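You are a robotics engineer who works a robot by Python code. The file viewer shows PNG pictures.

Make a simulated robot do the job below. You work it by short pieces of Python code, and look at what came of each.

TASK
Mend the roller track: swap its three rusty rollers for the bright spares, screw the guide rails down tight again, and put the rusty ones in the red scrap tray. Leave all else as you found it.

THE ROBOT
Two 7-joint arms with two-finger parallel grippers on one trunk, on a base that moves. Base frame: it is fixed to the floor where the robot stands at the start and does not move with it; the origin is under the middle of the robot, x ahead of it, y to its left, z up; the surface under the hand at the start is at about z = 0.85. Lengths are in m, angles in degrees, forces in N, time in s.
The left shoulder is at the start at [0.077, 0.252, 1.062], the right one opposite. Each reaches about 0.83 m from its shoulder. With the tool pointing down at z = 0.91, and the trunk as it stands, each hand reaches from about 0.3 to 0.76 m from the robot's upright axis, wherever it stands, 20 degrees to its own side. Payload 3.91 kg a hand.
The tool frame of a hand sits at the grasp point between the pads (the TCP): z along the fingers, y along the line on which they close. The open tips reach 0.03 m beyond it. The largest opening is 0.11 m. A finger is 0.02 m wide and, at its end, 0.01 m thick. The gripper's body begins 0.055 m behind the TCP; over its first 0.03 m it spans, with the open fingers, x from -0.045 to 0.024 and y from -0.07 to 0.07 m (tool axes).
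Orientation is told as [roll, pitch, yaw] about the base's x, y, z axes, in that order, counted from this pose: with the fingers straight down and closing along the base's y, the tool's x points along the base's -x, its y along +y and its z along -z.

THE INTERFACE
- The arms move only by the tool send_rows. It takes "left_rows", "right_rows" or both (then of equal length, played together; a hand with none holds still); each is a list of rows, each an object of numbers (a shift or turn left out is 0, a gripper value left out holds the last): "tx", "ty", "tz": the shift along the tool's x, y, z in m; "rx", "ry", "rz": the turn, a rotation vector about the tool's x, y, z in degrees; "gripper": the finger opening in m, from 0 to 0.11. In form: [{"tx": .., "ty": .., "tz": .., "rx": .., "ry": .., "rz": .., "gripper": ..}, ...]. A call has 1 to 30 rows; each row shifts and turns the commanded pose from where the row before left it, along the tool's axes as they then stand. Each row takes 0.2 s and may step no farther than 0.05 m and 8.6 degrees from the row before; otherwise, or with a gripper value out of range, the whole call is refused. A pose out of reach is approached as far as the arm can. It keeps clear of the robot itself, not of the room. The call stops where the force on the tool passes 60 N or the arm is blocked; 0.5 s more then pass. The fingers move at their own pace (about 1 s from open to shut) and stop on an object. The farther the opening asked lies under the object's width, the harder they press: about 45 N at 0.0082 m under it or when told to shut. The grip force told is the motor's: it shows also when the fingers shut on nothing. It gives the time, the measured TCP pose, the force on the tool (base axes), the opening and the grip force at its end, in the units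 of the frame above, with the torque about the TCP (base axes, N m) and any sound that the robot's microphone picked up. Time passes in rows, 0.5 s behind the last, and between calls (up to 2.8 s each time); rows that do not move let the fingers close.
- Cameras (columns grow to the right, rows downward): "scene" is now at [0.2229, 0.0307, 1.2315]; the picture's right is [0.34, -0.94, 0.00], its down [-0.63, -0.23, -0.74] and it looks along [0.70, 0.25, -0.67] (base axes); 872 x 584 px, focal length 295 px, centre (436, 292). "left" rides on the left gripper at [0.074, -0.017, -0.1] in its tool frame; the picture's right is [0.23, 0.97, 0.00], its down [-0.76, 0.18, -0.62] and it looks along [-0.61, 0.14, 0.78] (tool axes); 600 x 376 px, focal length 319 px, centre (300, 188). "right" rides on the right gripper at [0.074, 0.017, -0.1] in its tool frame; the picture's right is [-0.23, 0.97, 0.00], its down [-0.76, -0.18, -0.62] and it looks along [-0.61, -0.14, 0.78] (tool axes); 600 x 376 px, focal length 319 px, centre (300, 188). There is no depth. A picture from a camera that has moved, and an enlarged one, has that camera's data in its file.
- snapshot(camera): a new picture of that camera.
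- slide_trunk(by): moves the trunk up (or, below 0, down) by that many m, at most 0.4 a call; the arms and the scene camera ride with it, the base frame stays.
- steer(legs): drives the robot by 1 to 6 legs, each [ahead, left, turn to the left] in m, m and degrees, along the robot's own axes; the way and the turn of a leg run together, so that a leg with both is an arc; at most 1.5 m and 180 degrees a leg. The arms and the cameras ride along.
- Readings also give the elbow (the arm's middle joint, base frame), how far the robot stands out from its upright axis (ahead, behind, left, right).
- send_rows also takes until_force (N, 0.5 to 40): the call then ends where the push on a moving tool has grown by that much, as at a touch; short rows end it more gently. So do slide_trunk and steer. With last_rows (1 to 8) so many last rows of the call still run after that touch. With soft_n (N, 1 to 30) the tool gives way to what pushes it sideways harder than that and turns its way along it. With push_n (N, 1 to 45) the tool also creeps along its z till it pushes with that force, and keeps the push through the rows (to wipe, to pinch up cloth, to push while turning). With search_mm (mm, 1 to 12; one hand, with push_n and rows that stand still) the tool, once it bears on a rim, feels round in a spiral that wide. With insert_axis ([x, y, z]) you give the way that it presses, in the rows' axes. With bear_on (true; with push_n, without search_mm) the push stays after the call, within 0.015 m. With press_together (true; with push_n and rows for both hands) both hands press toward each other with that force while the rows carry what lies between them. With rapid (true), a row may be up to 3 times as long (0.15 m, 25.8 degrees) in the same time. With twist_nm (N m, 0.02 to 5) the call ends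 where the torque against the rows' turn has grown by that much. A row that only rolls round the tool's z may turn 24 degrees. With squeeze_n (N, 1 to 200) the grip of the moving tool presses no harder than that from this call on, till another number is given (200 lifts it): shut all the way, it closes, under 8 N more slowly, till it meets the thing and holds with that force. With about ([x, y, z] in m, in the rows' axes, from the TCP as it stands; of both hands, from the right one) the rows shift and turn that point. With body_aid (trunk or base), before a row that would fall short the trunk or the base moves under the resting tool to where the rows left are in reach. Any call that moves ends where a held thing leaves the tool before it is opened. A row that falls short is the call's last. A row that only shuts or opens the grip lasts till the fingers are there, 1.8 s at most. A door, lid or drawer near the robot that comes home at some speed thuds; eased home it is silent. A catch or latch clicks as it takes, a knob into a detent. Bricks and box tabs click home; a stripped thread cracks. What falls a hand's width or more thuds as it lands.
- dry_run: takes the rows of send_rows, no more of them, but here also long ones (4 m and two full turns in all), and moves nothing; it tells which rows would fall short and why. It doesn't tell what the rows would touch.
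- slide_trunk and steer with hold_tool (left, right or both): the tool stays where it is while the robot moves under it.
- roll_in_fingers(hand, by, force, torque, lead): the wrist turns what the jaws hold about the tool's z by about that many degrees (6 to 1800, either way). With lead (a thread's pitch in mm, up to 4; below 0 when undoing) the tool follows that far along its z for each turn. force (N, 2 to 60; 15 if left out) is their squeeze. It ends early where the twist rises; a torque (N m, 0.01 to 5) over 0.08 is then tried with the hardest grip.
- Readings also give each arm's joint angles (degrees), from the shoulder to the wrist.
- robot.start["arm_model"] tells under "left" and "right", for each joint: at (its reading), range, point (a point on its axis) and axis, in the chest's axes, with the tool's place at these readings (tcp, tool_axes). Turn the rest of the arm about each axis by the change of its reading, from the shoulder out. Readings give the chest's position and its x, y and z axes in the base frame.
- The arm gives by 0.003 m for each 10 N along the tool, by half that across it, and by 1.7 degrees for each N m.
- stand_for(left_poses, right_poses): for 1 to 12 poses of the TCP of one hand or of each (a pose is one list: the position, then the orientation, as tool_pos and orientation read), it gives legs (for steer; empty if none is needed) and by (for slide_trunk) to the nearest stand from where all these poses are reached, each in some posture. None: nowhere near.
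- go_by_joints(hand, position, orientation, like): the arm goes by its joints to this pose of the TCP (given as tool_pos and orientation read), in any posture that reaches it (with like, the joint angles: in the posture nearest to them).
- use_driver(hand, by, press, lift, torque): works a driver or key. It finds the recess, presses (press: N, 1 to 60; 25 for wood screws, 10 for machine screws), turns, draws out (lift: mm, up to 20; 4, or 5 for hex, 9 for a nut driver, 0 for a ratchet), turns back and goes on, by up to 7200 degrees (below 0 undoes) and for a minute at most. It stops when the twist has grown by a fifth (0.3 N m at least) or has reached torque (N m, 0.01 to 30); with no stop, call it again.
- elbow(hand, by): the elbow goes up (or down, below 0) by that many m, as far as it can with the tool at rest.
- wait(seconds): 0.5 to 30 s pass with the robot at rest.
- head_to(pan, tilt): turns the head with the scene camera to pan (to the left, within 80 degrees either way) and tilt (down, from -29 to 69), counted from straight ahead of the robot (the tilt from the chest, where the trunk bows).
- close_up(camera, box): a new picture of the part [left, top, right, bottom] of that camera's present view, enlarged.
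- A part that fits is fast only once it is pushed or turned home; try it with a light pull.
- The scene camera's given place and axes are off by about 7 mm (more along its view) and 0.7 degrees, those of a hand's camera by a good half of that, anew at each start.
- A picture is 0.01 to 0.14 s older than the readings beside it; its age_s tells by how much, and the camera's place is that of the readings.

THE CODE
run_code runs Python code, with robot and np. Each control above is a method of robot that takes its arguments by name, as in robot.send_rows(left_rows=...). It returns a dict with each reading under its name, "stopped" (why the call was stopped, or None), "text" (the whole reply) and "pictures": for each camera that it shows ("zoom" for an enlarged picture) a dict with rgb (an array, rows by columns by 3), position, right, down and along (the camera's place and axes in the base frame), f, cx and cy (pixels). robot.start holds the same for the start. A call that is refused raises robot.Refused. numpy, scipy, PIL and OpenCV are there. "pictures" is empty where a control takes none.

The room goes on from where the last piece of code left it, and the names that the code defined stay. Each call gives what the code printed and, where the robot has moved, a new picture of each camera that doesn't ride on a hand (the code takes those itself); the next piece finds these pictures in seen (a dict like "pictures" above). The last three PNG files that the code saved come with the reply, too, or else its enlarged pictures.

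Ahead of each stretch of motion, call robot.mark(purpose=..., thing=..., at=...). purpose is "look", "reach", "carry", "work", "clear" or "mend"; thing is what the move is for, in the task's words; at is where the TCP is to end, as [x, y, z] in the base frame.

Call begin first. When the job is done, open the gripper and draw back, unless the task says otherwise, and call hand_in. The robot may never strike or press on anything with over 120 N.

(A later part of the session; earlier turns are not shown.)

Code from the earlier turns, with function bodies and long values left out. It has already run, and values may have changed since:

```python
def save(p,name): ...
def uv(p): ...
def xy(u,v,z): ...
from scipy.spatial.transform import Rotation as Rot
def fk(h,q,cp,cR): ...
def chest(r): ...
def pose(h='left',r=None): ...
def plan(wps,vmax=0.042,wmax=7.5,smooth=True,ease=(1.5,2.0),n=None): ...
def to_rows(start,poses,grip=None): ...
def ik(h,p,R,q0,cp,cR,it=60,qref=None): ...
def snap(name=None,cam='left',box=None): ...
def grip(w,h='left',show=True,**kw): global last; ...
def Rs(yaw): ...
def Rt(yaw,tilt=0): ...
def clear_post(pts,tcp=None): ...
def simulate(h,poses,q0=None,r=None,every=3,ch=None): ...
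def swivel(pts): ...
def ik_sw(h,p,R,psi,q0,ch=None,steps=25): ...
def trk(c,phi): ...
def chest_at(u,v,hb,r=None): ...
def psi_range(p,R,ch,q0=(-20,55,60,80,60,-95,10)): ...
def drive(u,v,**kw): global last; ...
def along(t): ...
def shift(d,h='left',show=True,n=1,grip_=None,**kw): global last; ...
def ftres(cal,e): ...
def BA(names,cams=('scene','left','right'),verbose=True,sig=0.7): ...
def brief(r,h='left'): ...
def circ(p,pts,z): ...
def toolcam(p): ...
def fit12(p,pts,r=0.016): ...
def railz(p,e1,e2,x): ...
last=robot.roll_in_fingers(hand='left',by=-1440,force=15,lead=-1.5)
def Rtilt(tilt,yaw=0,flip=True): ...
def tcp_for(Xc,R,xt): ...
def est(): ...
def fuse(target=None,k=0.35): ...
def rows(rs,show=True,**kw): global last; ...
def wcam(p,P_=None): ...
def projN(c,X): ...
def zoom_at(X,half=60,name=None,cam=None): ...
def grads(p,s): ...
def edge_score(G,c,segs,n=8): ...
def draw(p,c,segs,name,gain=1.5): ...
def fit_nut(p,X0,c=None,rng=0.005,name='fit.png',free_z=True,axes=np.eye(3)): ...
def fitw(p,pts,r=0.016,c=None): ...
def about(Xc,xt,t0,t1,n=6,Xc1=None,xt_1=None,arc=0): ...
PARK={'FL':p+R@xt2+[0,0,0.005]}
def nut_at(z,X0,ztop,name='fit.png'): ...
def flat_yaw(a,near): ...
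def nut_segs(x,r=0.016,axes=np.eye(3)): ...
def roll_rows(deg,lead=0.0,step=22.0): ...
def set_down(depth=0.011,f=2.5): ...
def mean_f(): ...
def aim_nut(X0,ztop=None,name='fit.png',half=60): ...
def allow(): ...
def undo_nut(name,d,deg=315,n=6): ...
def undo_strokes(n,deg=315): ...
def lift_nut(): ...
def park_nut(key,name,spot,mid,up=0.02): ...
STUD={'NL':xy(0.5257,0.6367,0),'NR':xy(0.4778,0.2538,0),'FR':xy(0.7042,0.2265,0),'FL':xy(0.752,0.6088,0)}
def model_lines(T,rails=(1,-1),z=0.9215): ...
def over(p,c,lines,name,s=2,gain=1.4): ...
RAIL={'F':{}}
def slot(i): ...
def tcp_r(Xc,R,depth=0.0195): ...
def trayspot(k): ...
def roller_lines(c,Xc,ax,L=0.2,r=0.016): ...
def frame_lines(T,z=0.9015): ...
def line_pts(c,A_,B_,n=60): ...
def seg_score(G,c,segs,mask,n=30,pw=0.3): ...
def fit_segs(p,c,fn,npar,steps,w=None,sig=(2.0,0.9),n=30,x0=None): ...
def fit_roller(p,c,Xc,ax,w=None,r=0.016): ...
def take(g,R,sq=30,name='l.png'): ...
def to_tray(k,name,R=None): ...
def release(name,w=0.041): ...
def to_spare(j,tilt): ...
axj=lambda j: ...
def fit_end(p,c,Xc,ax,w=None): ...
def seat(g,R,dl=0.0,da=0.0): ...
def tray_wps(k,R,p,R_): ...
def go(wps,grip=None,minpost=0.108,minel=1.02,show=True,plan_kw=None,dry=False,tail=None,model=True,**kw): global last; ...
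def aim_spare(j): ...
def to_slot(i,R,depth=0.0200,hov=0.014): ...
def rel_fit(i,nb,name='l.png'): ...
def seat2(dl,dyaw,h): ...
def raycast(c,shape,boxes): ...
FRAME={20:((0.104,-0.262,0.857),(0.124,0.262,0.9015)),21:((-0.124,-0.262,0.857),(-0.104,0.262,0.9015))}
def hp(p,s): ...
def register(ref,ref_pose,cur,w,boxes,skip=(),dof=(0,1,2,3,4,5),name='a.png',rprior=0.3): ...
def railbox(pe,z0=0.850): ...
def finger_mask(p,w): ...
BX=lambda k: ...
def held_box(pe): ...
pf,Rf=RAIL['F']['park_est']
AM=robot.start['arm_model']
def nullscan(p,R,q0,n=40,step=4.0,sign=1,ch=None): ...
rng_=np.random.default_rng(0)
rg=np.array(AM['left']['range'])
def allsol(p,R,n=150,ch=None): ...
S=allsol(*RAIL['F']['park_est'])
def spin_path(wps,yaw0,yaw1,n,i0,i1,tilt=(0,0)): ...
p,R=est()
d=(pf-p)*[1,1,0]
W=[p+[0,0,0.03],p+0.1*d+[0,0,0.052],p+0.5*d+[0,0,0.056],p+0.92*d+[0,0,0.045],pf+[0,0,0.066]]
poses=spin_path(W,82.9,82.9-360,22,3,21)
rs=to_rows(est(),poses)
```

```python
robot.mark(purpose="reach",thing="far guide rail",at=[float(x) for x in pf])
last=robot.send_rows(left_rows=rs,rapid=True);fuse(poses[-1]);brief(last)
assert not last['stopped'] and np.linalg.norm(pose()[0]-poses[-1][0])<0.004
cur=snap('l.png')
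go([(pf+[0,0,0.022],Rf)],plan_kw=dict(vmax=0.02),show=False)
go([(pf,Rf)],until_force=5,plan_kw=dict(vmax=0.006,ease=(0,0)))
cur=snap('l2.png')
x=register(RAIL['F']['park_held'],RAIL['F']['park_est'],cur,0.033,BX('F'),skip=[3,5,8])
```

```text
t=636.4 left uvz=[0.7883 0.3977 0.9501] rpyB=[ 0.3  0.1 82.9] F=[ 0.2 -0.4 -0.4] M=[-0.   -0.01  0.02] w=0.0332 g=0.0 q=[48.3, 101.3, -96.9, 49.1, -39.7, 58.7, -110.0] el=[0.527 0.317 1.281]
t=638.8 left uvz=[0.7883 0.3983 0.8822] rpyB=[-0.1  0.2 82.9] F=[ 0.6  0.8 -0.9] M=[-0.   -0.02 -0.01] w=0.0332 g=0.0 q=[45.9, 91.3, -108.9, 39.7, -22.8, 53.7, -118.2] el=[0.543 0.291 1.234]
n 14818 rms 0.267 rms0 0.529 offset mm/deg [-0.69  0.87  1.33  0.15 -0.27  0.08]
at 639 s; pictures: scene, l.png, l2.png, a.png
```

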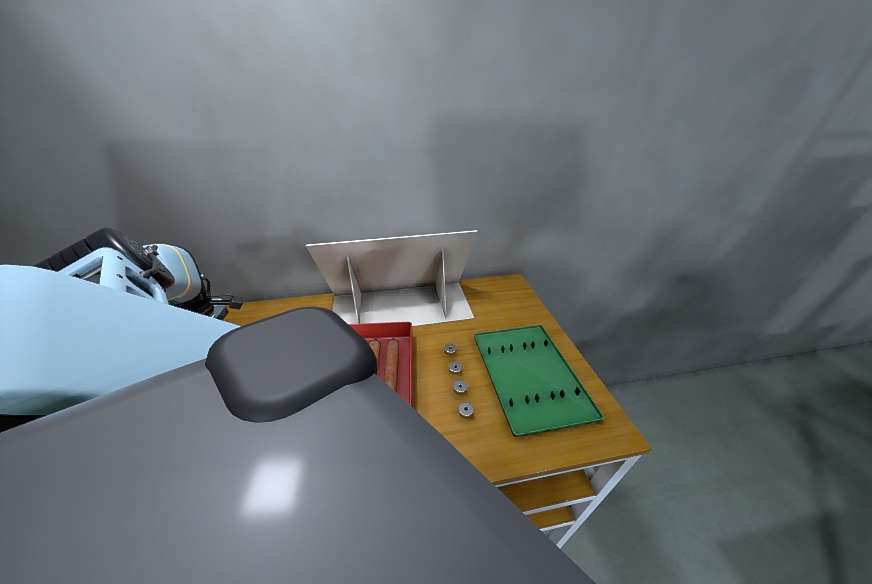

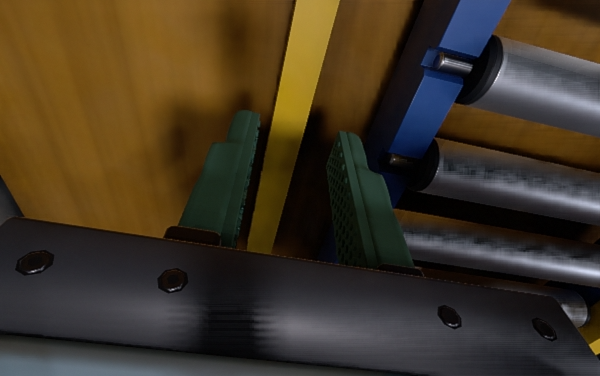

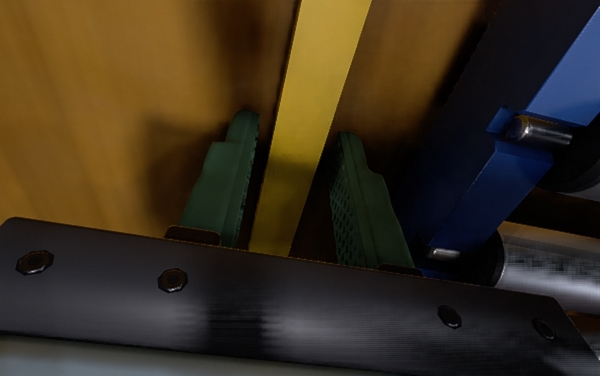

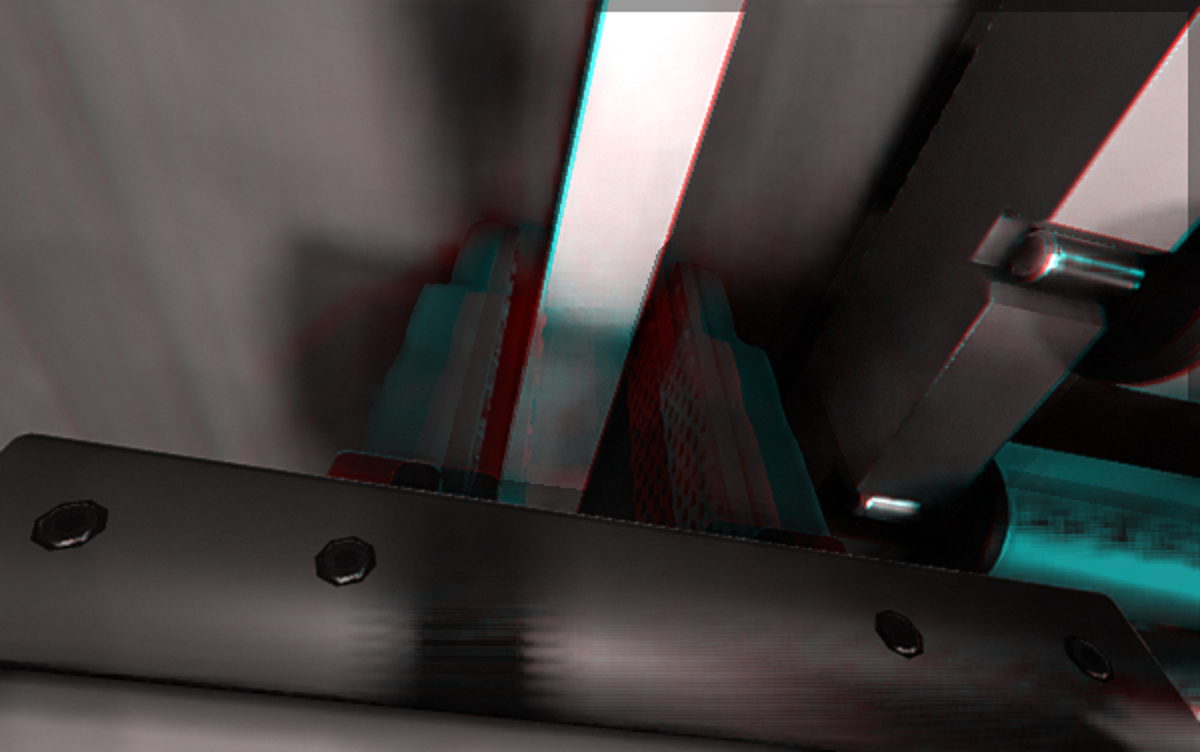

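```python
rows([dict(tx=0.00075,ty=-0.0008,tz=-0.0012),{'gripper':0.0},{},{}],squeeze_n=40)
print(mean_f())
cur=snap('l.png')
x=register(RAIL['F']['park_held'],RAIL['F']['park_est'],cur,last['left_width'],BX('F'),skip=[3,5,8])
RAIL['F']['regrip_pic']=cur;RAIL['F']['regrip_est']=est();xg=x
```

```text
t=640.0 left uvz=[0.7876 0.397  0.8836] rpyB=[-0.1  0.2 82.9] F=[ 0.  -0.7  0. ] M=[0.02 0.04 0.04] w=0.0192 g=38.5 q=[46.1, 91.5, -108.4, 40.0, -23.7, 53.7, -117.8] el=[0.546 0.292 1.229]
[ 0.49 -0.54  0.01]
n 13600 rms 0.235 rms0 0.54 offset mm/deg [ 0.48 -0.05  0.2   0.26 -0.58  0.25]
at 640 s; pictures: scene, l.png, a.png
```

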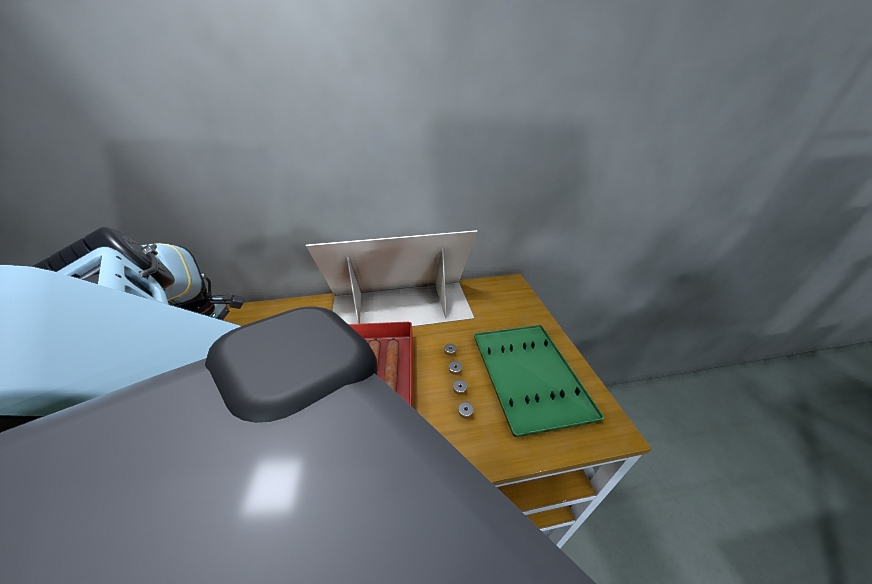

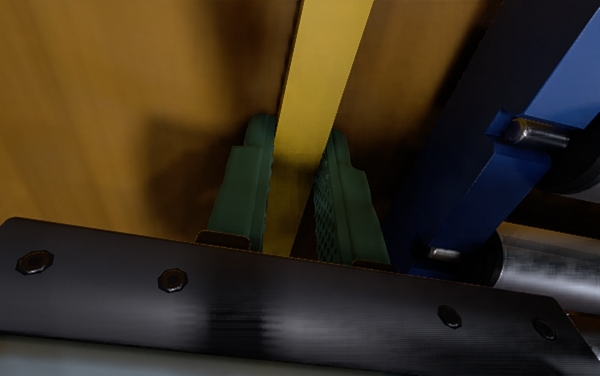

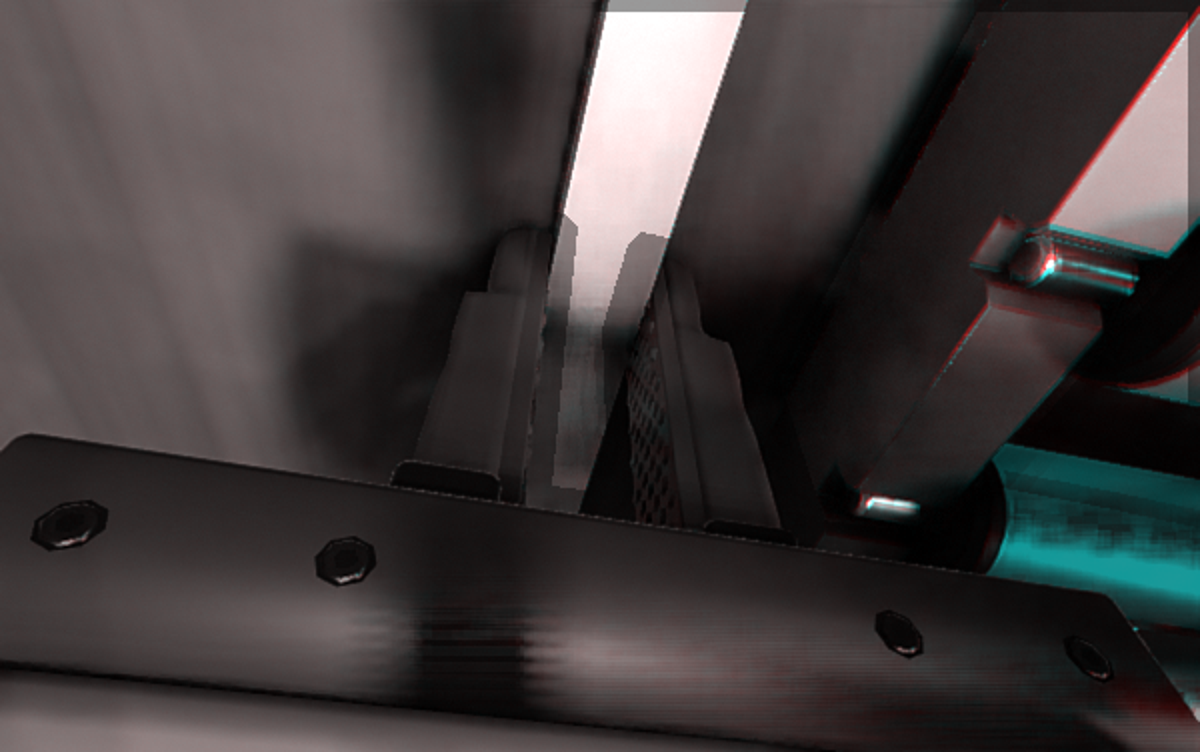

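```python
p,R=est();ph,Rh=RAIL['F']['hover_est']
robot.mark(purpose="carry",thing="far guide rail",at=[float(x) for x in RAIL['F']['seat_est'][0]])
Rh=RAIL['F']['seat_est'][1]
go([(p+[0,0,0.05],R),(p+0.25*(ph-p)*[1,1,0]+[0,0,0.098],Rh),(ph,Rh)],plan_kw=dict(vmax=0.02),tail=[{},{}])
print(mean_f())
cur=snap('l.png')
save(RAIL['F']['hover_pic'],'ref.png')
x=register(RAIL['F']['hover_pic'],RAIL['F']['hover_est'],cur,last['left_width'],{**FRAME,30:held_box(RAIL['F']['hover_est'])},skip=[3,5,8,30])
```

```text
t=642.4 left uvz=[0.7252 0.3903 0.9817] rpyB=[ 0.4 -0.2 83. ] F=[ 0.2  0.9 -1.8] M=[-0.05  0.02 -0.01] w=0.0192 g=38.7 q=[48.2, 117.2, -95.6, 75.3, -47.0, 51.1, -100.9] el=[0.476 0.346 1.35 ]
[ 0.12 -0.06 -2.15]
n 11095 rms 0.237 rms0 0.375 offset mm/deg [-0.33  0.01  0.2  -0.47 -0.16 -0.25]
at 642 s; pictures: scene, l.png, ref.png, a.png
```

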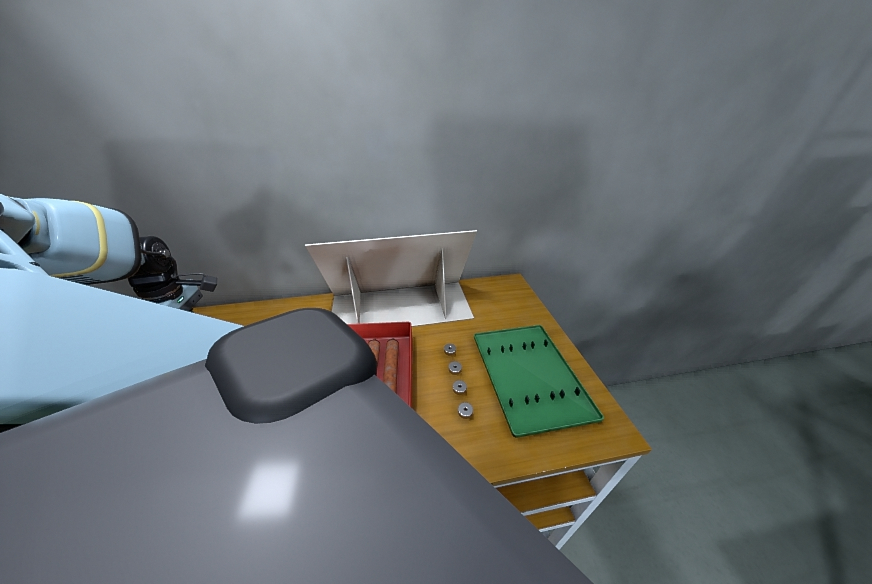

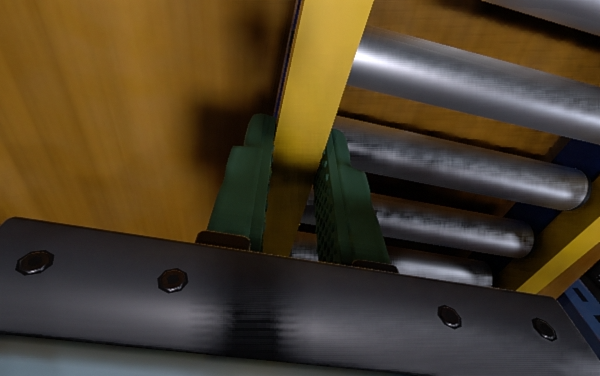

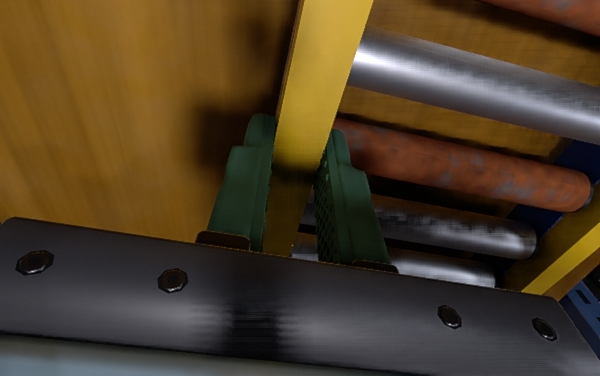

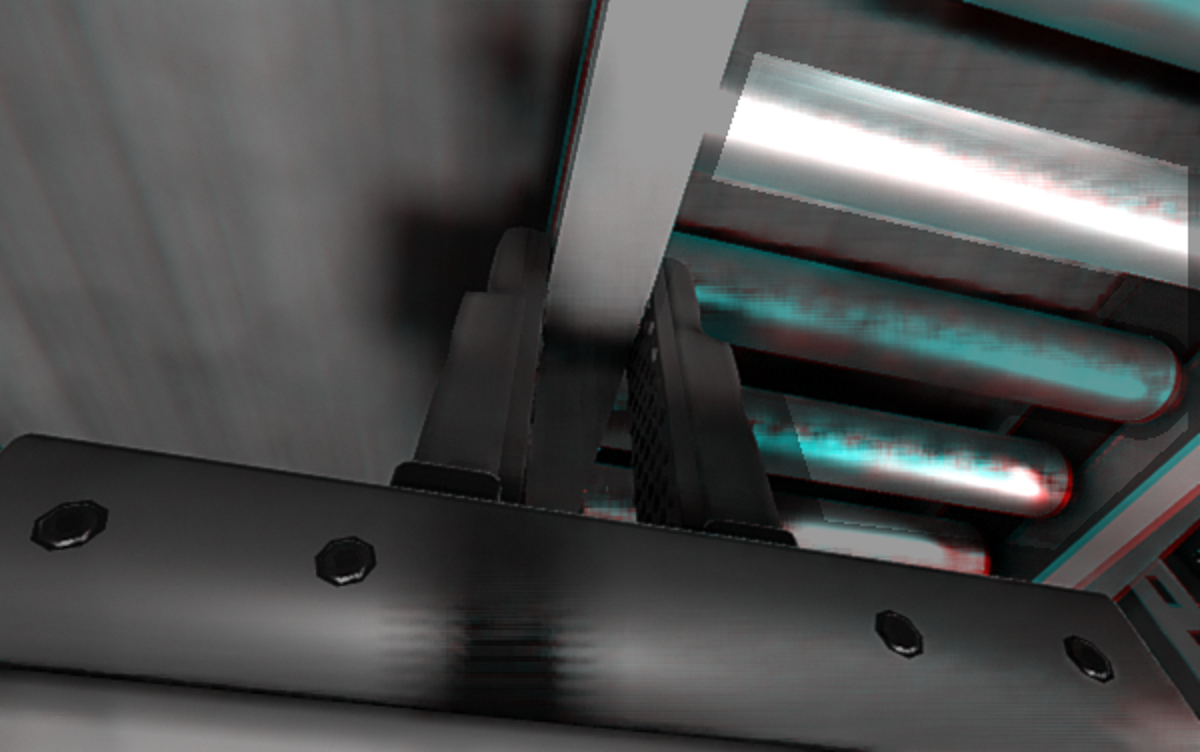

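```python
p,R=est()
d=R@np.array([0.0006,0.0,0]);R2=R@Rot.from_rotvec(np.radians([0.15,0,0.17])).as_matrix()
go([(p+d-[0,0,0.007],R2),(p+d-[0,0,0.030],R2)],until_force=4,plan_kw=dict(vmax=0.004,ease=(0,0),smooth=False))
print(mean_f(),last['stopped'])
if not last['stopped']:
    p,R=est()
    go([(p-[0,0,0.021],R)],until_force=6,plan_kw=dict(vmax=0.003,ease=(0,0),smooth=False))
    print(mean_f(),last['stopped'])
cur=snap('l.png');save(RAIL['F']['seat_pic'],'ref.png')
```

```text
t=644.4 left uvz=[0.7246 0.3905 0.9502] rpyB=[-0.1  0.  82.8] F=[ 0.2  0.2 -1.8] M=[-0.05  0.01 -0.01] w=0.0192 g=38.3 q=[49.7, 114.0, -99.7, 73.8, -45.6, 47.4, -101.9] el=[0.485 0.346 1.334]
[ 0.24  0.15 -1.8 ] None
t=646.8 left uvz=[0.7247 0.389  0.9342] rpyB=[-0.2  0.1 82.8] F=[-0.5  0.8  1.3] M=[-0.51  0.14 -0.1 ] w=0.0192 g=38.8 q=[50.6, 112.0, -102.3, 72.5, -44.3, 45.8, -102.9] el=[0.494 0.345 1.323]
    ["stopped in row 8 (left hand): the force on the tool changed by as much as was asked; the commanded pose now lies on the row's line, as far along as the tool got"]
[-0.53  0.84  1.3 ] stopped in row 8 (left hand): the force on the tool changed by as much as was asked; the commanded pose now lies on the row's line, as far along as the tool got
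at 647 s; pictures: scene, l.png, ref.png
```

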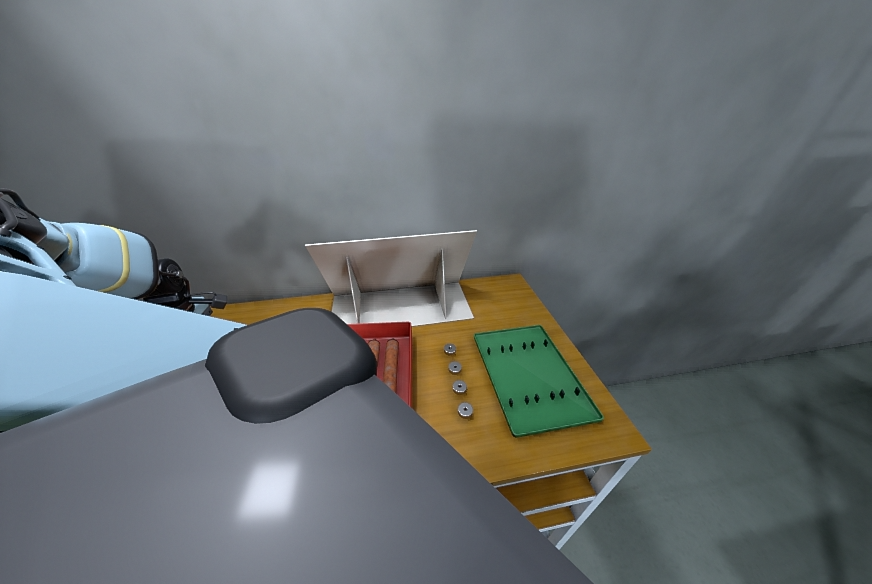

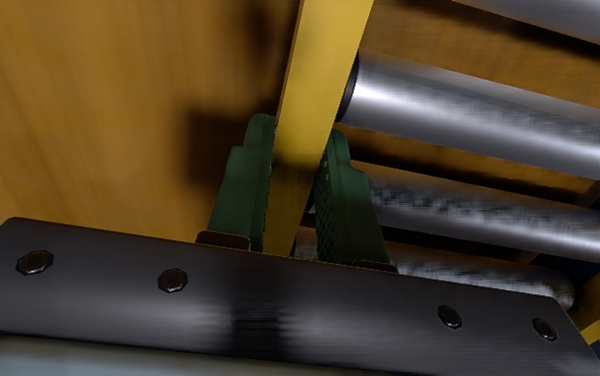

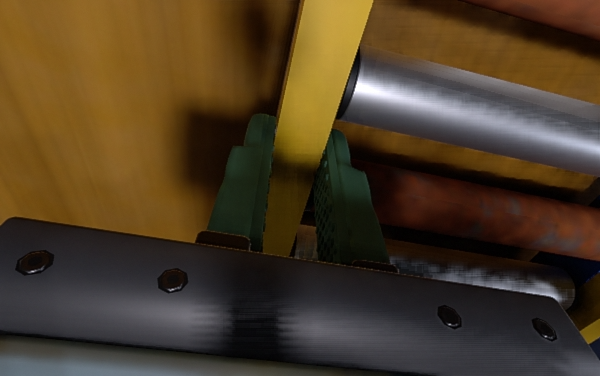

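```python
p,R=est()
robot.mark(purpose="clear",thing="far guide rail",at=[float(x) for x in p+[0,0,0.05]])
rows([{'gripper':0.033},{}])
cur=snap('l.png');save(RAIL['F']['open_pic'],'ref.png')
print({k:np.round(uv(np.array(v) if len(v)==3 else np.r_[v,0]),4) if not isinstance(v,dict) else v for k,v in PARK.items()}, STUD)
def yawpath(pts,yaws,q0,ch=None,every=None):
    poses=[]
    for i in range(len(pts)-1):
        n=int(max(np.linalg.norm(pts[i+1]-pts[i])/0.03,abs(yaws[i+1]-yaws[i])/15,1))+1
        poses+=[(pts[i]+(pts[i+1]-pts[i])*s,Rt(yaws[i]+(yaws[i+1]-yaws[i])*s)) for s in np.arange(1,n+1)/n]
    q=simulate('left',poses,q0=q0,every=every,ch=ch);return q,simulate.m
for y in (-180,-90,0,45,90):
    q,m=yawpath([p,p+[0,0,0.06],xy(0.5,-0.1845,0.99),xy(0.5,-0.1845,0.885)],[-277.1,-277.1,y,y],last['left_joint angles'])
    print(y,np.round(q),np.round(m,3))
```

```text
t=647.5 left uvz=[0.7247 0.389  0.9342] rpyB=[-0.2  0.1 82.8] F=[ 0.1  0.3 -0.3] M=[-0.02  0.    0.01] w=0.0332 g=0.1 q=[50.6, 112.0, -102.2, 72.5, -44.3, 45.8, -102.9] el=[0.494 0.345 1.323]
{'FL': array([ 0.6162, -0.1884,  0.868 ]), 'NL': array([ 0.5579, -0.186 ,  0.8674]), 'FR': array([ 0.4999, -0.1845,  0.8674]), 'NR': array([ 0.6746, -0.1895,  0.8684])} {'NL': array([0.3741, 0.736 , 0.    ]), 'NR': array([0.4109, 0.3519, 0.    ]), 'FR': array([0.6378, 0.3747, 0.    ]), 'FL': array([0.6011, 0.7582, 0.    ])}
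-180 [-60. 147.  24. 111. -90.  34. 123.] [0.307 0.307 1.33  0.   ]
-90 [-55. 147.   1. 113. -37.   5. 172.] [0.307 0.307 1.341 0.107]
0 [-60. 147.  24. 111.  90. -34. 123.] [0.307 0.307 1.33  0.12 ]
45 [-60. 147.  24. 111.  90. -34. 168.] [0.307 0.307 1.33  0.099]
90 [-55. 147.   1. 113. 143.  -5. 172.] [0.307 0.307 1.341 0.107]
at 648 s; pictures: scene, l.png, ref.png
```

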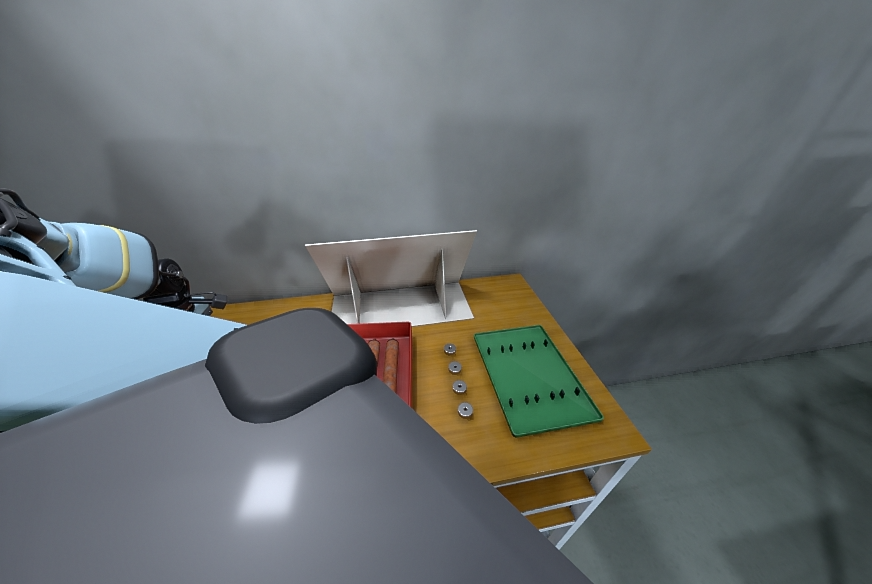

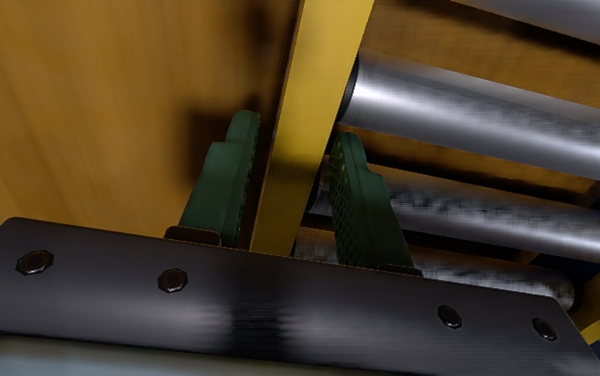

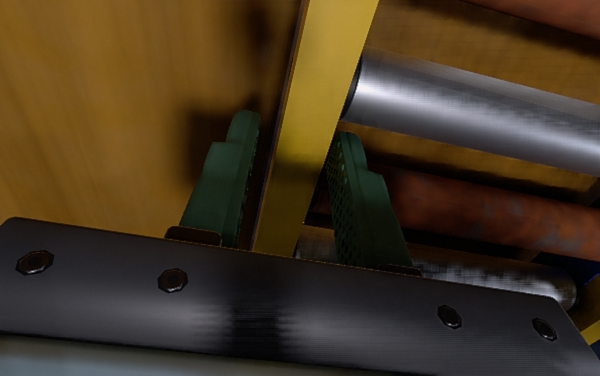

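```python
for y in (-277.1,-180,-360):
    print(y)
    q,m=yawpath([p,p+[0,0,0.06],xy(0.5,-0.1845,0.99),xy(0.5,-0.1845,0.885)],[-277.1,-277.1,y,y],last['left_joint angles'],every=3)
S=allsol(xy(0.5,-0.1845,0.885),Rt(0),n=200)
S.sort(key=lambda s:(s[0][5]>0,s[0][0]))
for q,el,c in S[::max(1,len(S)//30)]: print(np.round(q),np.round(el,3),np.round(c,3))
print(uv(chest(last)[0]),uv(fk('left',last['left_joint angles'],*chest(last))[2][1]))
```

```text
-277.1
0 [0.725 0.389 0.964] [  49.  116.  -98.   75.  -46.   49. -102.] err 0.000 elbow [0.48 0.35 1.34] post 0.313 0.313
3 [0.703 0.334 0.994] [ 42. 122. -88.  90. -52.  46. -89.] err 0.000 elbow [0.47 0.34 1.38] post 0.313 0.313
6 [0.671 0.252 0.993] [ 33. 125. -78. 106. -59.  40. -71.] err 0.000 elbow [0.47 0.32 1.41] post 0.336 0.336
9 [0.639 0.171 0.993] [ 22. 126. -64. 118. -69.  36. -50.] err 0.000 elbow [0.49 0.29 1.42] post 0.370 0.370
12 [0.607 0.089 0.992] [ 11. 124. -47. 126. -79.  38. -27.] err 0.000 elbow [0.51 0.26 1.42] post 0.408 0.408
15 [0.575 0.007 0.991] [ -2. 118. -23. 129. -88.  47.  -7.] err 0.000 elbow [0.55 0.23 1.39] post 0.445 0.445
18 [ 0.543 -0.075  0.991] [-28. 120.  10. 128. -89.  52.   8.] err 0.000 elbow [0.58 0.17 1.37] post 0.518 0.505
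21 [ 0.511 -0.157  0.99 ] [-43. 135.  25. 122. -83.  48.  16.] err 0.000 elbow [0.57 0.07 1.38] post 0.610 0.534
24 [ 0.5   -0.185  0.938] [-54. 141.  28. 116. -87.  42.  22.] err 0.000 elbow [0.57 0.01 1.35] post 0.660 0.534
26 [ 0.5   -0.185  0.885] [-62. 144.  28. 111. -93.  38.  26.] err 0.000 elbow [ 0.58 -0.01  1.32] post 0.683 0.534
min post elbow 0.307 link 0.307, min elbow z 1.32, max err 0.0001
-180
0 [0.725 0.389 0.964] [  49.  116.  -98.   75.  -46.   49. -102.] err 0.000 elbow [0.48 0.35 1.34] post 0.313 0.313
3 [0.703 0.334 0.994] [ 40. 122. -87.  90. -50.  46. -81.] err 0.000 elbow [0.47 0.34 1.39] post 0.318 0.318
6 [0.671 0.252 0.993] [ 27. 126. -76. 106. -55.  37. -51.] err 0.000 elbow [0.48 0.31 1.42] post 0.351 0.351
9 [0.639 0.171 0.993] [ 11. 129. -61. 118. -59.  29. -20.] err 0.000 elbow [0.5  0.26 1.44] post 0.406 0.406
12 [0.607 0.089 0.992] [ -7. 136. -43. 126. -60.  21.  11.] err 0.000 elbow [0.52 0.18 1.46] post 0.486 0.486
15 [0.575 0.007 0.991] [-21. 147. -26. 129. -56.  15.  38.] err 0.000 elbow [0.52 0.09 1.47] post 0.574 0.534
18 [ 0.543 -0.075  0.991] [-27. 147.  -7. 128. -69.  23.  77.] err 0.000 elbow [0.53 0.06 1.46] post 0.605 0.534
21 [ 0.511 -0.157  0.99 ] [-37. 147.  13. 122. -72.  34. 104.] err 0.000 elbow [0.54 0.02 1.43] post 0.642 0.534
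24 [ 0.5   -0.185  0.938] [-51. 147.  22. 116. -82.  36. 118.] err 0.000 elbow [ 0.56 -0.01  1.37] post 0.677 0.534
26 [ 0.5   -0.185  0.885] [-60. 147.  24. 111. -90.  34. 123.] err 0.000 elbow [ 0.57 -0.02  1.33] post 0.694 0.534
min post elbow 0.307 link 0.307, min elbow z 1.33, max err 0.0002
-360
0 [0.725 0.389 0.964] [  49.  116.  -98.   75.  -46.   49. -102.] err 0.000 elbow [0.48 0.35 1.34] post 0.313 0.313
3 [0.703 0.334 0.994] [ 44. 122. -88.  90. -53.  47. -96.] err 0.000 elbow [0.46 0.35 1.38] post 0.310 0.310
6 [0.671 0.252 0.993] [ 37. 124. -79. 106. -63.  42. -89.] err 0.000 elbow [0.47 0.33 1.4 ] post 0.324 0.324
9 [0.639 0.171 0.993] [ 31. 123. -68. 118. -74.  42. -79.] err 0.000 elbow [0.48 0.31 1.41] post 0.346 0.346
12 [0.607 0.089 0.992] [ 25. 118. -53. 126. -85.  47. -68.] err 0.000 elbow [0.51 0.3  1.39] post 0.371 0.371
15 [0.575 0.007 0.991] [ 19. 104. -34. 129. -94.  64. -62.] err 0.000 elbow [0.55 0.28 1.32] post 0.400 0.400
18 [ 0.543 -0.075  0.991] [  27.   71.  -23.  128. -107.   98.  -66.] err 0.000 elbow [0.56 0.23 1.15] post 0.452 0.452
21 [ 0.511 -0.157  0.99 ] [  43.   53.  -35.  122. -114.  110.  -71.] err 0.000 elbow [0.56 0.13 1.09] post 0.541 0.522
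24 [ 0.5   -0.185  0.938] [  41.   46.  -39.  116. -123.  106.  -77.] err 0.000 elbow [0.54 0.11 1.06] post 0.554 0.531
26 [ 0.5   -0.185  0.885] [  36.   45.  -41.  111. -128.   99.  -80.] err 0.000 elbow [0.53 0.12 1.04] post 0.543 0.527
min post elbow 0.307 link 0.307, min elbow z 1.04, max err 0.0001
[-66. 139.  35. 111.  84. -44. 122.] [0.586 0.01  1.299] [0.667 0.534]
[-65. 140.  33. 111.  85. -43. 122.] [0.584 0.006 1.303] [0.67  0.534]
[-64. 142.  30. 111.  86. -40. 123.] [ 0.58  -0.003  1.311] [0.677 0.534]
[-61. 146.  25. 111.  89. -35. 123.] [ 0.57  -0.02   1.327] [0.69  0.534]
[-60. 147.  24. 111.  90. -34. 123.] [ 0.568 -0.024  1.33 ] [0.693 0.534]
[-60. 147.  24. 111.  90. -34. 123.] [ 0.568 -0.024  1.33 ] [0.693 0.534]
[-60. 147.  24. 111.  90. -34. 123.] [ 0.568 -0.024  1.33 ] [0.693 0.534]
[-60. 147.  24. 111.  90. -34. 123.] [ 0.568 -0.024  1.33 ] [0.693 0.534]
[-60. 147.  24. 111.  90. -34. 123.] [ 0.568 -0.024  1.33 ] [0.693 0.534]
[-60. 147.  24. 111.  90. -34. 123.] [ 0.568 -0.024  1.33 ] [0.693 0.534]
[  23.   26.  -17.  111.   32. -115.   82.] [0.442 0.099 0.968] [0.546 0.534]
[  24.   27.  -17.  111.   32. -115.   82.] [0.444 0.1   0.969] [0.545 0.534]
[  25.   30.  -21.  111.   36. -113.   86.] [0.46  0.106 0.98 ] [0.541 0.534]
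[ 37.  46. -42. 111.  52. -99. 100.] [0.531 0.121 1.047] [0.544 0.527]
[ 51.  53. -62. 111.  60. -88. 107.] [0.565 0.116 1.099] [0.559 0.53 ]
[ 65.  56. -80. 111.  66. -80. 111.] [0.584 0.106 1.14 ] [0.576 0.534]
[ 108.   47. -136.  111.   81.  -51.  121.] [0.595 0.034 1.271] [0.647 0.534]
[ 115.   40. -147.  111.   85.  -42.  122.] [0.584 0.005 1.303] [0.67  0.534]
[ 115.   40. -147.  111.   85.  -42.  122.] [0.584 0.005 1.303] [0.67  0.534]
[-66. 139.  35. 111. -96.  44. -58.] [0.586 0.01  1.299] [0.667 0.534]
[-61. 145.  26. 111. -92.  36. -57.] [ 0.572 -0.016  1.324] [0.688 0.534]
[-60. 147.  24. 111. -90.  34. -57.] [ 0.568 -0.024  1.33 ] [0.693 0.534]
[-60. 147.  24. 111. -90.  34. -57.] [ 0.568 -0.024  1.33 ] [0.693 0.534]
[  24.   28.  -19.  111. -146.  114.  -96.] [0.452 0.103 0.974] [0.543 0.534]
[  25.   31.  -21.  111. -143.  112.  -94.] [0.463 0.107 0.982] [0.541 0.533]
[  44.   50.  -53.  111. -123.   93.  -76.] [0.551 0.12  1.075] [0.551 0.529]
[  54.   54.  -66.  111. -118.   87.  -72.] [0.57  0.115 1.108] [0.563 0.531]
[  58.   55.  -71.  111. -117.   84.  -71.] [0.576 0.111 1.12 ] [0.568 0.532]
[  67.   56.  -82.  111. -114.   79.  -68.] [0.585 0.104 1.144] [0.578 0.534]
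[  91.   54. -113.  111. -106.   65.  -63.] [0.599 0.074 1.212] [0.612 0.534]
[ 107.   47. -135.  111. -100.   52.  -59.] [0.596 0.037 1.268] [0.645 0.534]
[ 111.   44. -141.  111.  -98.   48.  -59.] [0.592 0.023 1.284] [0.656 0.534]
[ 115.   40. -147.  111.  -95.   43.  -58.] [0.584 0.006 1.303] [0.67  0.534]
[ 0.0512 -0.0219  1.2571] [0.2694 0.1057 1.254 ]
at 648 s; pictures: none, as the robot has not moved
```

```python
YAW=[-277.1]
def fly(wps,yaw1,grip=None,i0=2,i1=1,n=None,wmax=8.2,run=True,every=None,tail=None,**kw):
    global last
    p,R=est();y0=YAW[0];L=sum(np.linalg.norm(b-a) for a,b in zip([p]+wps[:-1],wps))
    n=max(n or 0,int(np.ceil(abs(yaw1-y0)/wmax+1.5))+i0+i1,int(L/0.04+3))
    poses=spin_path(wps,y0,yaw1,n,i0,n-i1)
    q=simulate('left',poses,every=every);m=simulate.m
    assert m[0]>0.108 and m[1]>0.088 and m[2]>1.02 and m[3]<0.002,m
    rs=to_rows(est(),poses)
    if grip is not None: rs[min(i0,len(rs)-1)]['gripper']=grip
    rs+=tail or []
    d=robot.dry_run(left_rows=rs[:30])['text'];assert 'every row is in reach' in d,d
    if not run: print(len(rs),np.round(q),np.round(m,3));return q
    for i in range(0,len(rs),30):
        last=robot.send_rows(left_rows=rs[i:i+30],**kw)
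        if last['stopped']: break
    fuse(poses[-1]);YAW[0]=yaw1;brief(last);assert not last['stopped']
p,R=est();X=PARK['FR'];h=np.r_[X[:2],0.925];d=(h-p)*[1,1,0]
robot.mark(purpose="reach",thing="thumb nut for the far rail's right stud",at=[float(X[0]),float(X[1]),0.885])
fly([p+[0,0,0.035],p+0.08*d+[0,0,0.06],p+0.55*d+[0,0,0.06],p+0.96*d+[0,0,0.03],h],-180,grip=0.044,i0=3)
snap('l.png')
Xn,a=aim_nut(X,0.868);print(uv(Xn),uv(X))
```

```text
t=652.1 left uvz=[ 0.4997 -0.183   0.9238] rpyB=[ -0.2   0.2 179.9] F=[-0.  -0.9 -0.7] M=[ 0.05  0.02 -0.03] w=0.0441 g=0.0 q=[-57.0, 140.8, 29.6, 114.7, -89.2, 42.8, 120.0] el=[0.578 0.01  1.34 ]
fit [ 0.5006 -0.1847  0.8679] 21.4
[ 0.5009 -0.1847  0.868 ] [ 0.4999 -0.1845  0.8674]
at 652 s; pictures: scene, l.png, fit.png
```

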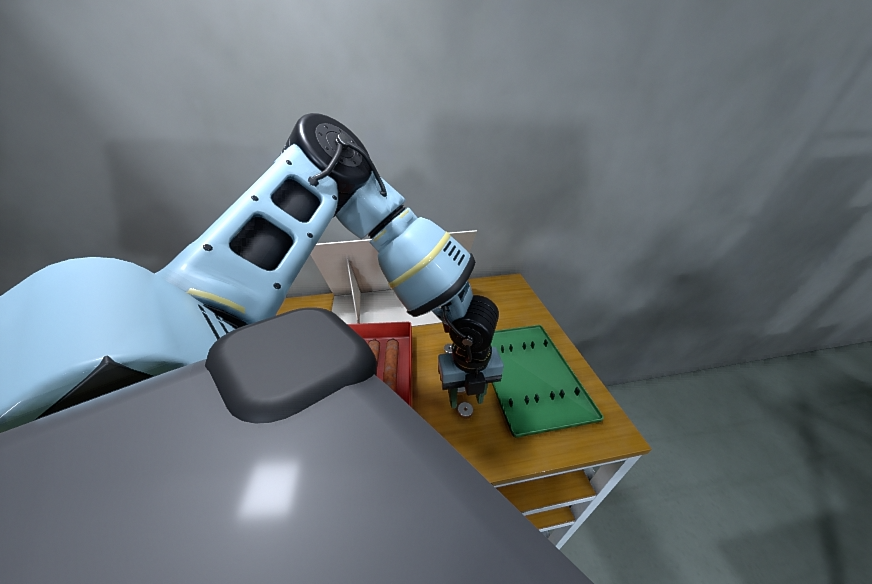

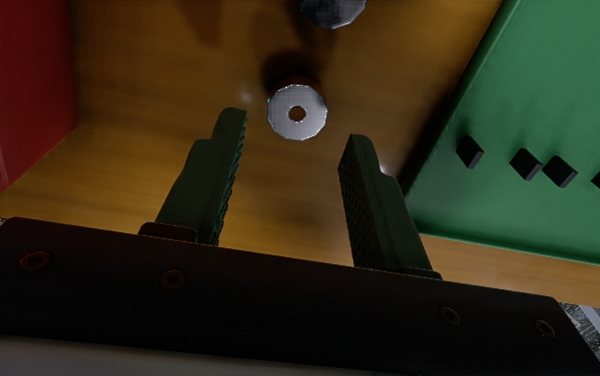

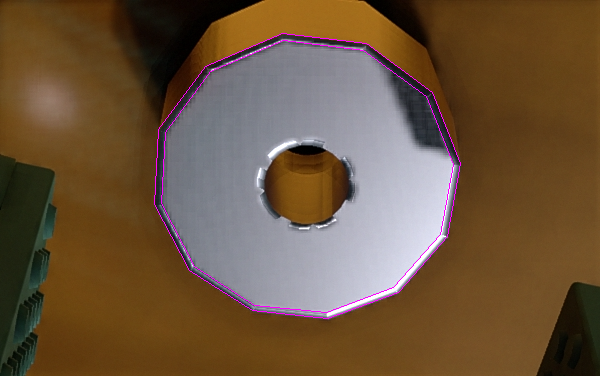

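```python
g=np.r_[Xn[:2],0.885];R=Rt(YAW[0])
go([(g+[0,0,0.025],R),(g,R)],until_force=5,plan_kw=dict(vmax=0.006,ease=(0,0)),show=False)
assert not last['stopped']
rows([{'gripper':0.0},{},{}],squeeze_n=20);print(mean_f())
def in_hand(name='fit.png'):
    p,R=est();X0=p+R@[0,0,0.017];z=zoom_at(X0,70);X,a=fit_nut(z,X0,rng=0.003,name=name)
    o=R.T@(X-p);print('nut top in tool axes mm',np.round(o*1e3,2),'angle',round(a,1));return o
snap('l.png');o=in_hand()
```

```text
t=656.0 left uvz=[ 0.5004 -0.1849  0.8828] rpyB=[ -0.3  -0.3 179.9] F=[0.4 0.6 0.1] M=[-0.02  0.01  0.  ] w=0.0308 g=17.4 q=[-63.3, 143.0, 29.3, 110.5, -92.0, 39.0, 121.4] el=[ 0.579 -0.009  1.316]
[-0.08  0.08  0.  ]
nut top in tool axes mm [ 1.   -0.2  15.38] angle 21.3
at 656 s; pictures: scene, l.png, fit.png
```

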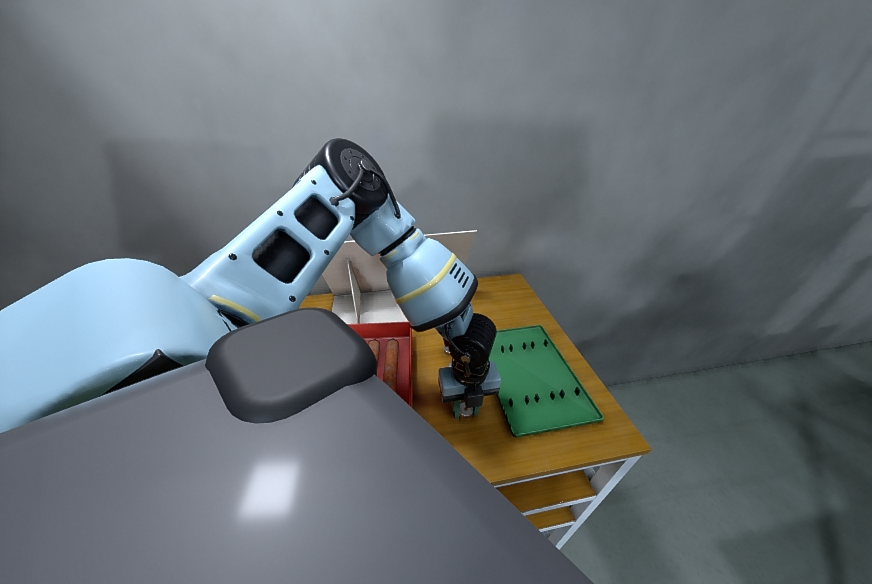

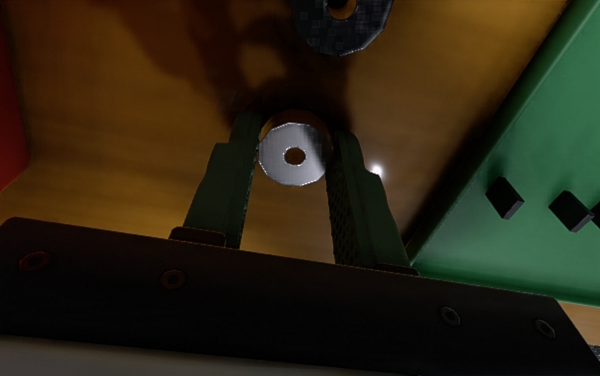

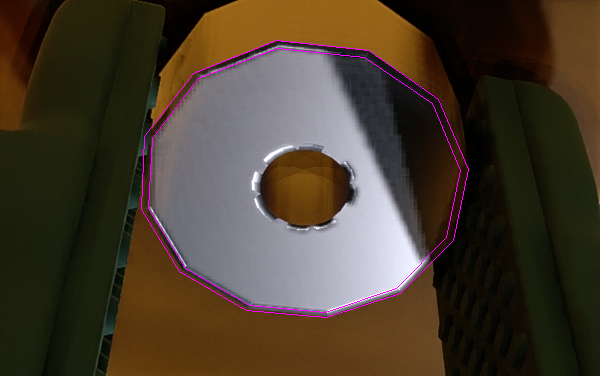

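```python
def carry_wps(S,zh=1.012):
    p,R=est();h=np.r_[S[:2],zh];d=(h-p)*[1,1,0]
    return [p+[0,0,0.04],p+0.06*d+[0,0,0.095],p+0.5*d+[0,0,zh-p[2]],h]
for y in (-60,-40,-20,0):
    try:
        q=fly(carry_wps(STUD['FR']),y,run=False)
        poses=[(np.r_[STUD['FR'][:2],z],Rt(y)) for z in np.linspace(1.012,0.957,4)]
        q=simulate('left',poses,q0=q,every=None);print(y,np.round(q))
        q=simulate('left',[(poses[-1][0],Rt(y-a)) for a in np.linspace(0,315,16)],q0=q,every=None);print('   after stroke',np.round(q),np.round(simulate.m,3))
    except AssertionError as e: print(y,e)
```

```text
20 [ 29. 123. -69. 101. -58.  46. 148.] [0.35  0.35  1.319 0.   ]
-60 [ 27. 116. -71.  98. -61.  40. 150.]
   after stroke [  61.  114.  -89.   98.  -79.   55. -158.] [0.307 0.307 1.319 0.   ]
22 [ 29. 123. -69. 101. -58.  46. 167.] [0.351 0.351 1.32  0.   ]
-40 [ 26. 116. -71.  98. -60.  40. 169.]
   after stroke [  63.  114.  -90.   98.  -80.   56. -138.] [0.304 0.304 1.315 0.   ]
25 [  8. 128. -64. 101. -35.  35. 172.] [0.406 0.406 1.32  0.   ]
-20 [  1. 122. -61.  98. -35.  29. 172.]
   after stroke [  58.  114.  -88.   98.  -78.   54. -119.] [0.311 0.311 1.324 0.   ]
27 [ -7. 133. -62. 101.  -9.  31. 172.] [0.449 0.449 1.319 0.   ]
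0 [-13. 126. -58.  98.  -9.  25. 172.]
   after stroke [ 53. 114. -84.  98. -75.  51. -99.] [0.318 0.318 1.333 0.   ]
at 656 s; pictures: scene
```

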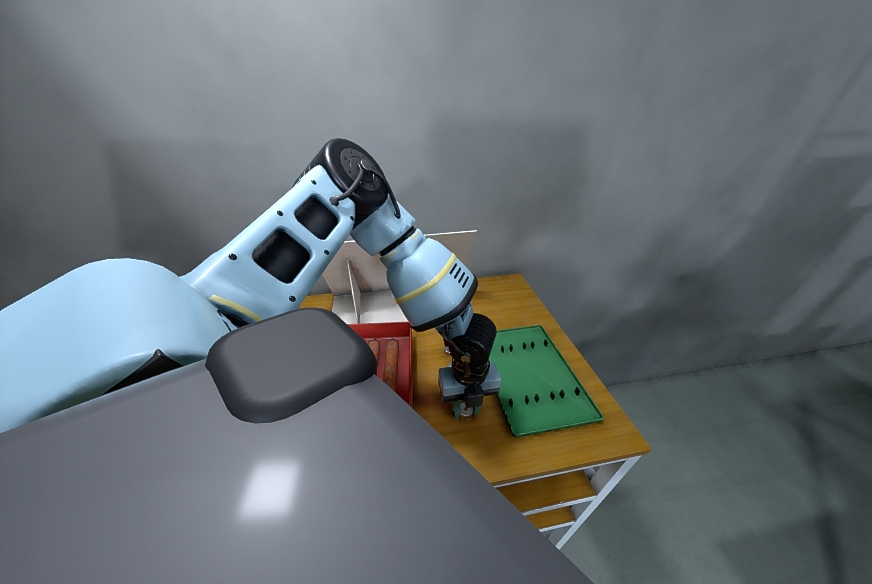

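```python
S=STUD['FR']
robot.mark(purpose="carry",thing="thumb nut for the far rail's right stud",at=[float(S[0]),float(S[1]),0.960])
rows([dict(tz=-0.002),dict(tz=-0.005),dict(tz=-0.009)],show=False)
def carry_wps(S,zh=1.012):
    p,R=est();h=np.r_[S[:2],zh];d=(h-p)*[1,1,0]
    return [p+[0,0,0.035],np.r_[(p+0.08*d)[:2],0.98],np.r_[(p+0.5*d)[:2],zh],h]
fly(carry_wps(S),-52,tail=[{}])
snap('l.png');o=in_hand()
z=zoom_at(np.r_[S[:2],0.935],45,'z.png')
```

```text
t=661.7 left uvz=[0.7037 0.2285 1.0107] rpyB=[  0.    0.3 -51.9] F=[-0.2  0.7 -1.3] M=[ 0.03 -0.02  0.01] w=0.0308 g=16.5 q=[25.5, 123.7, -67.9, 101.0, -54.7, 44.0, 153.4] el=[0.491 0.298 1.414]
nut top in tool axes mm [ 0.83 -0.04 16.13] angle 0.3
at 662 s; pictures: scene, l.png, fit.png, z.png
```

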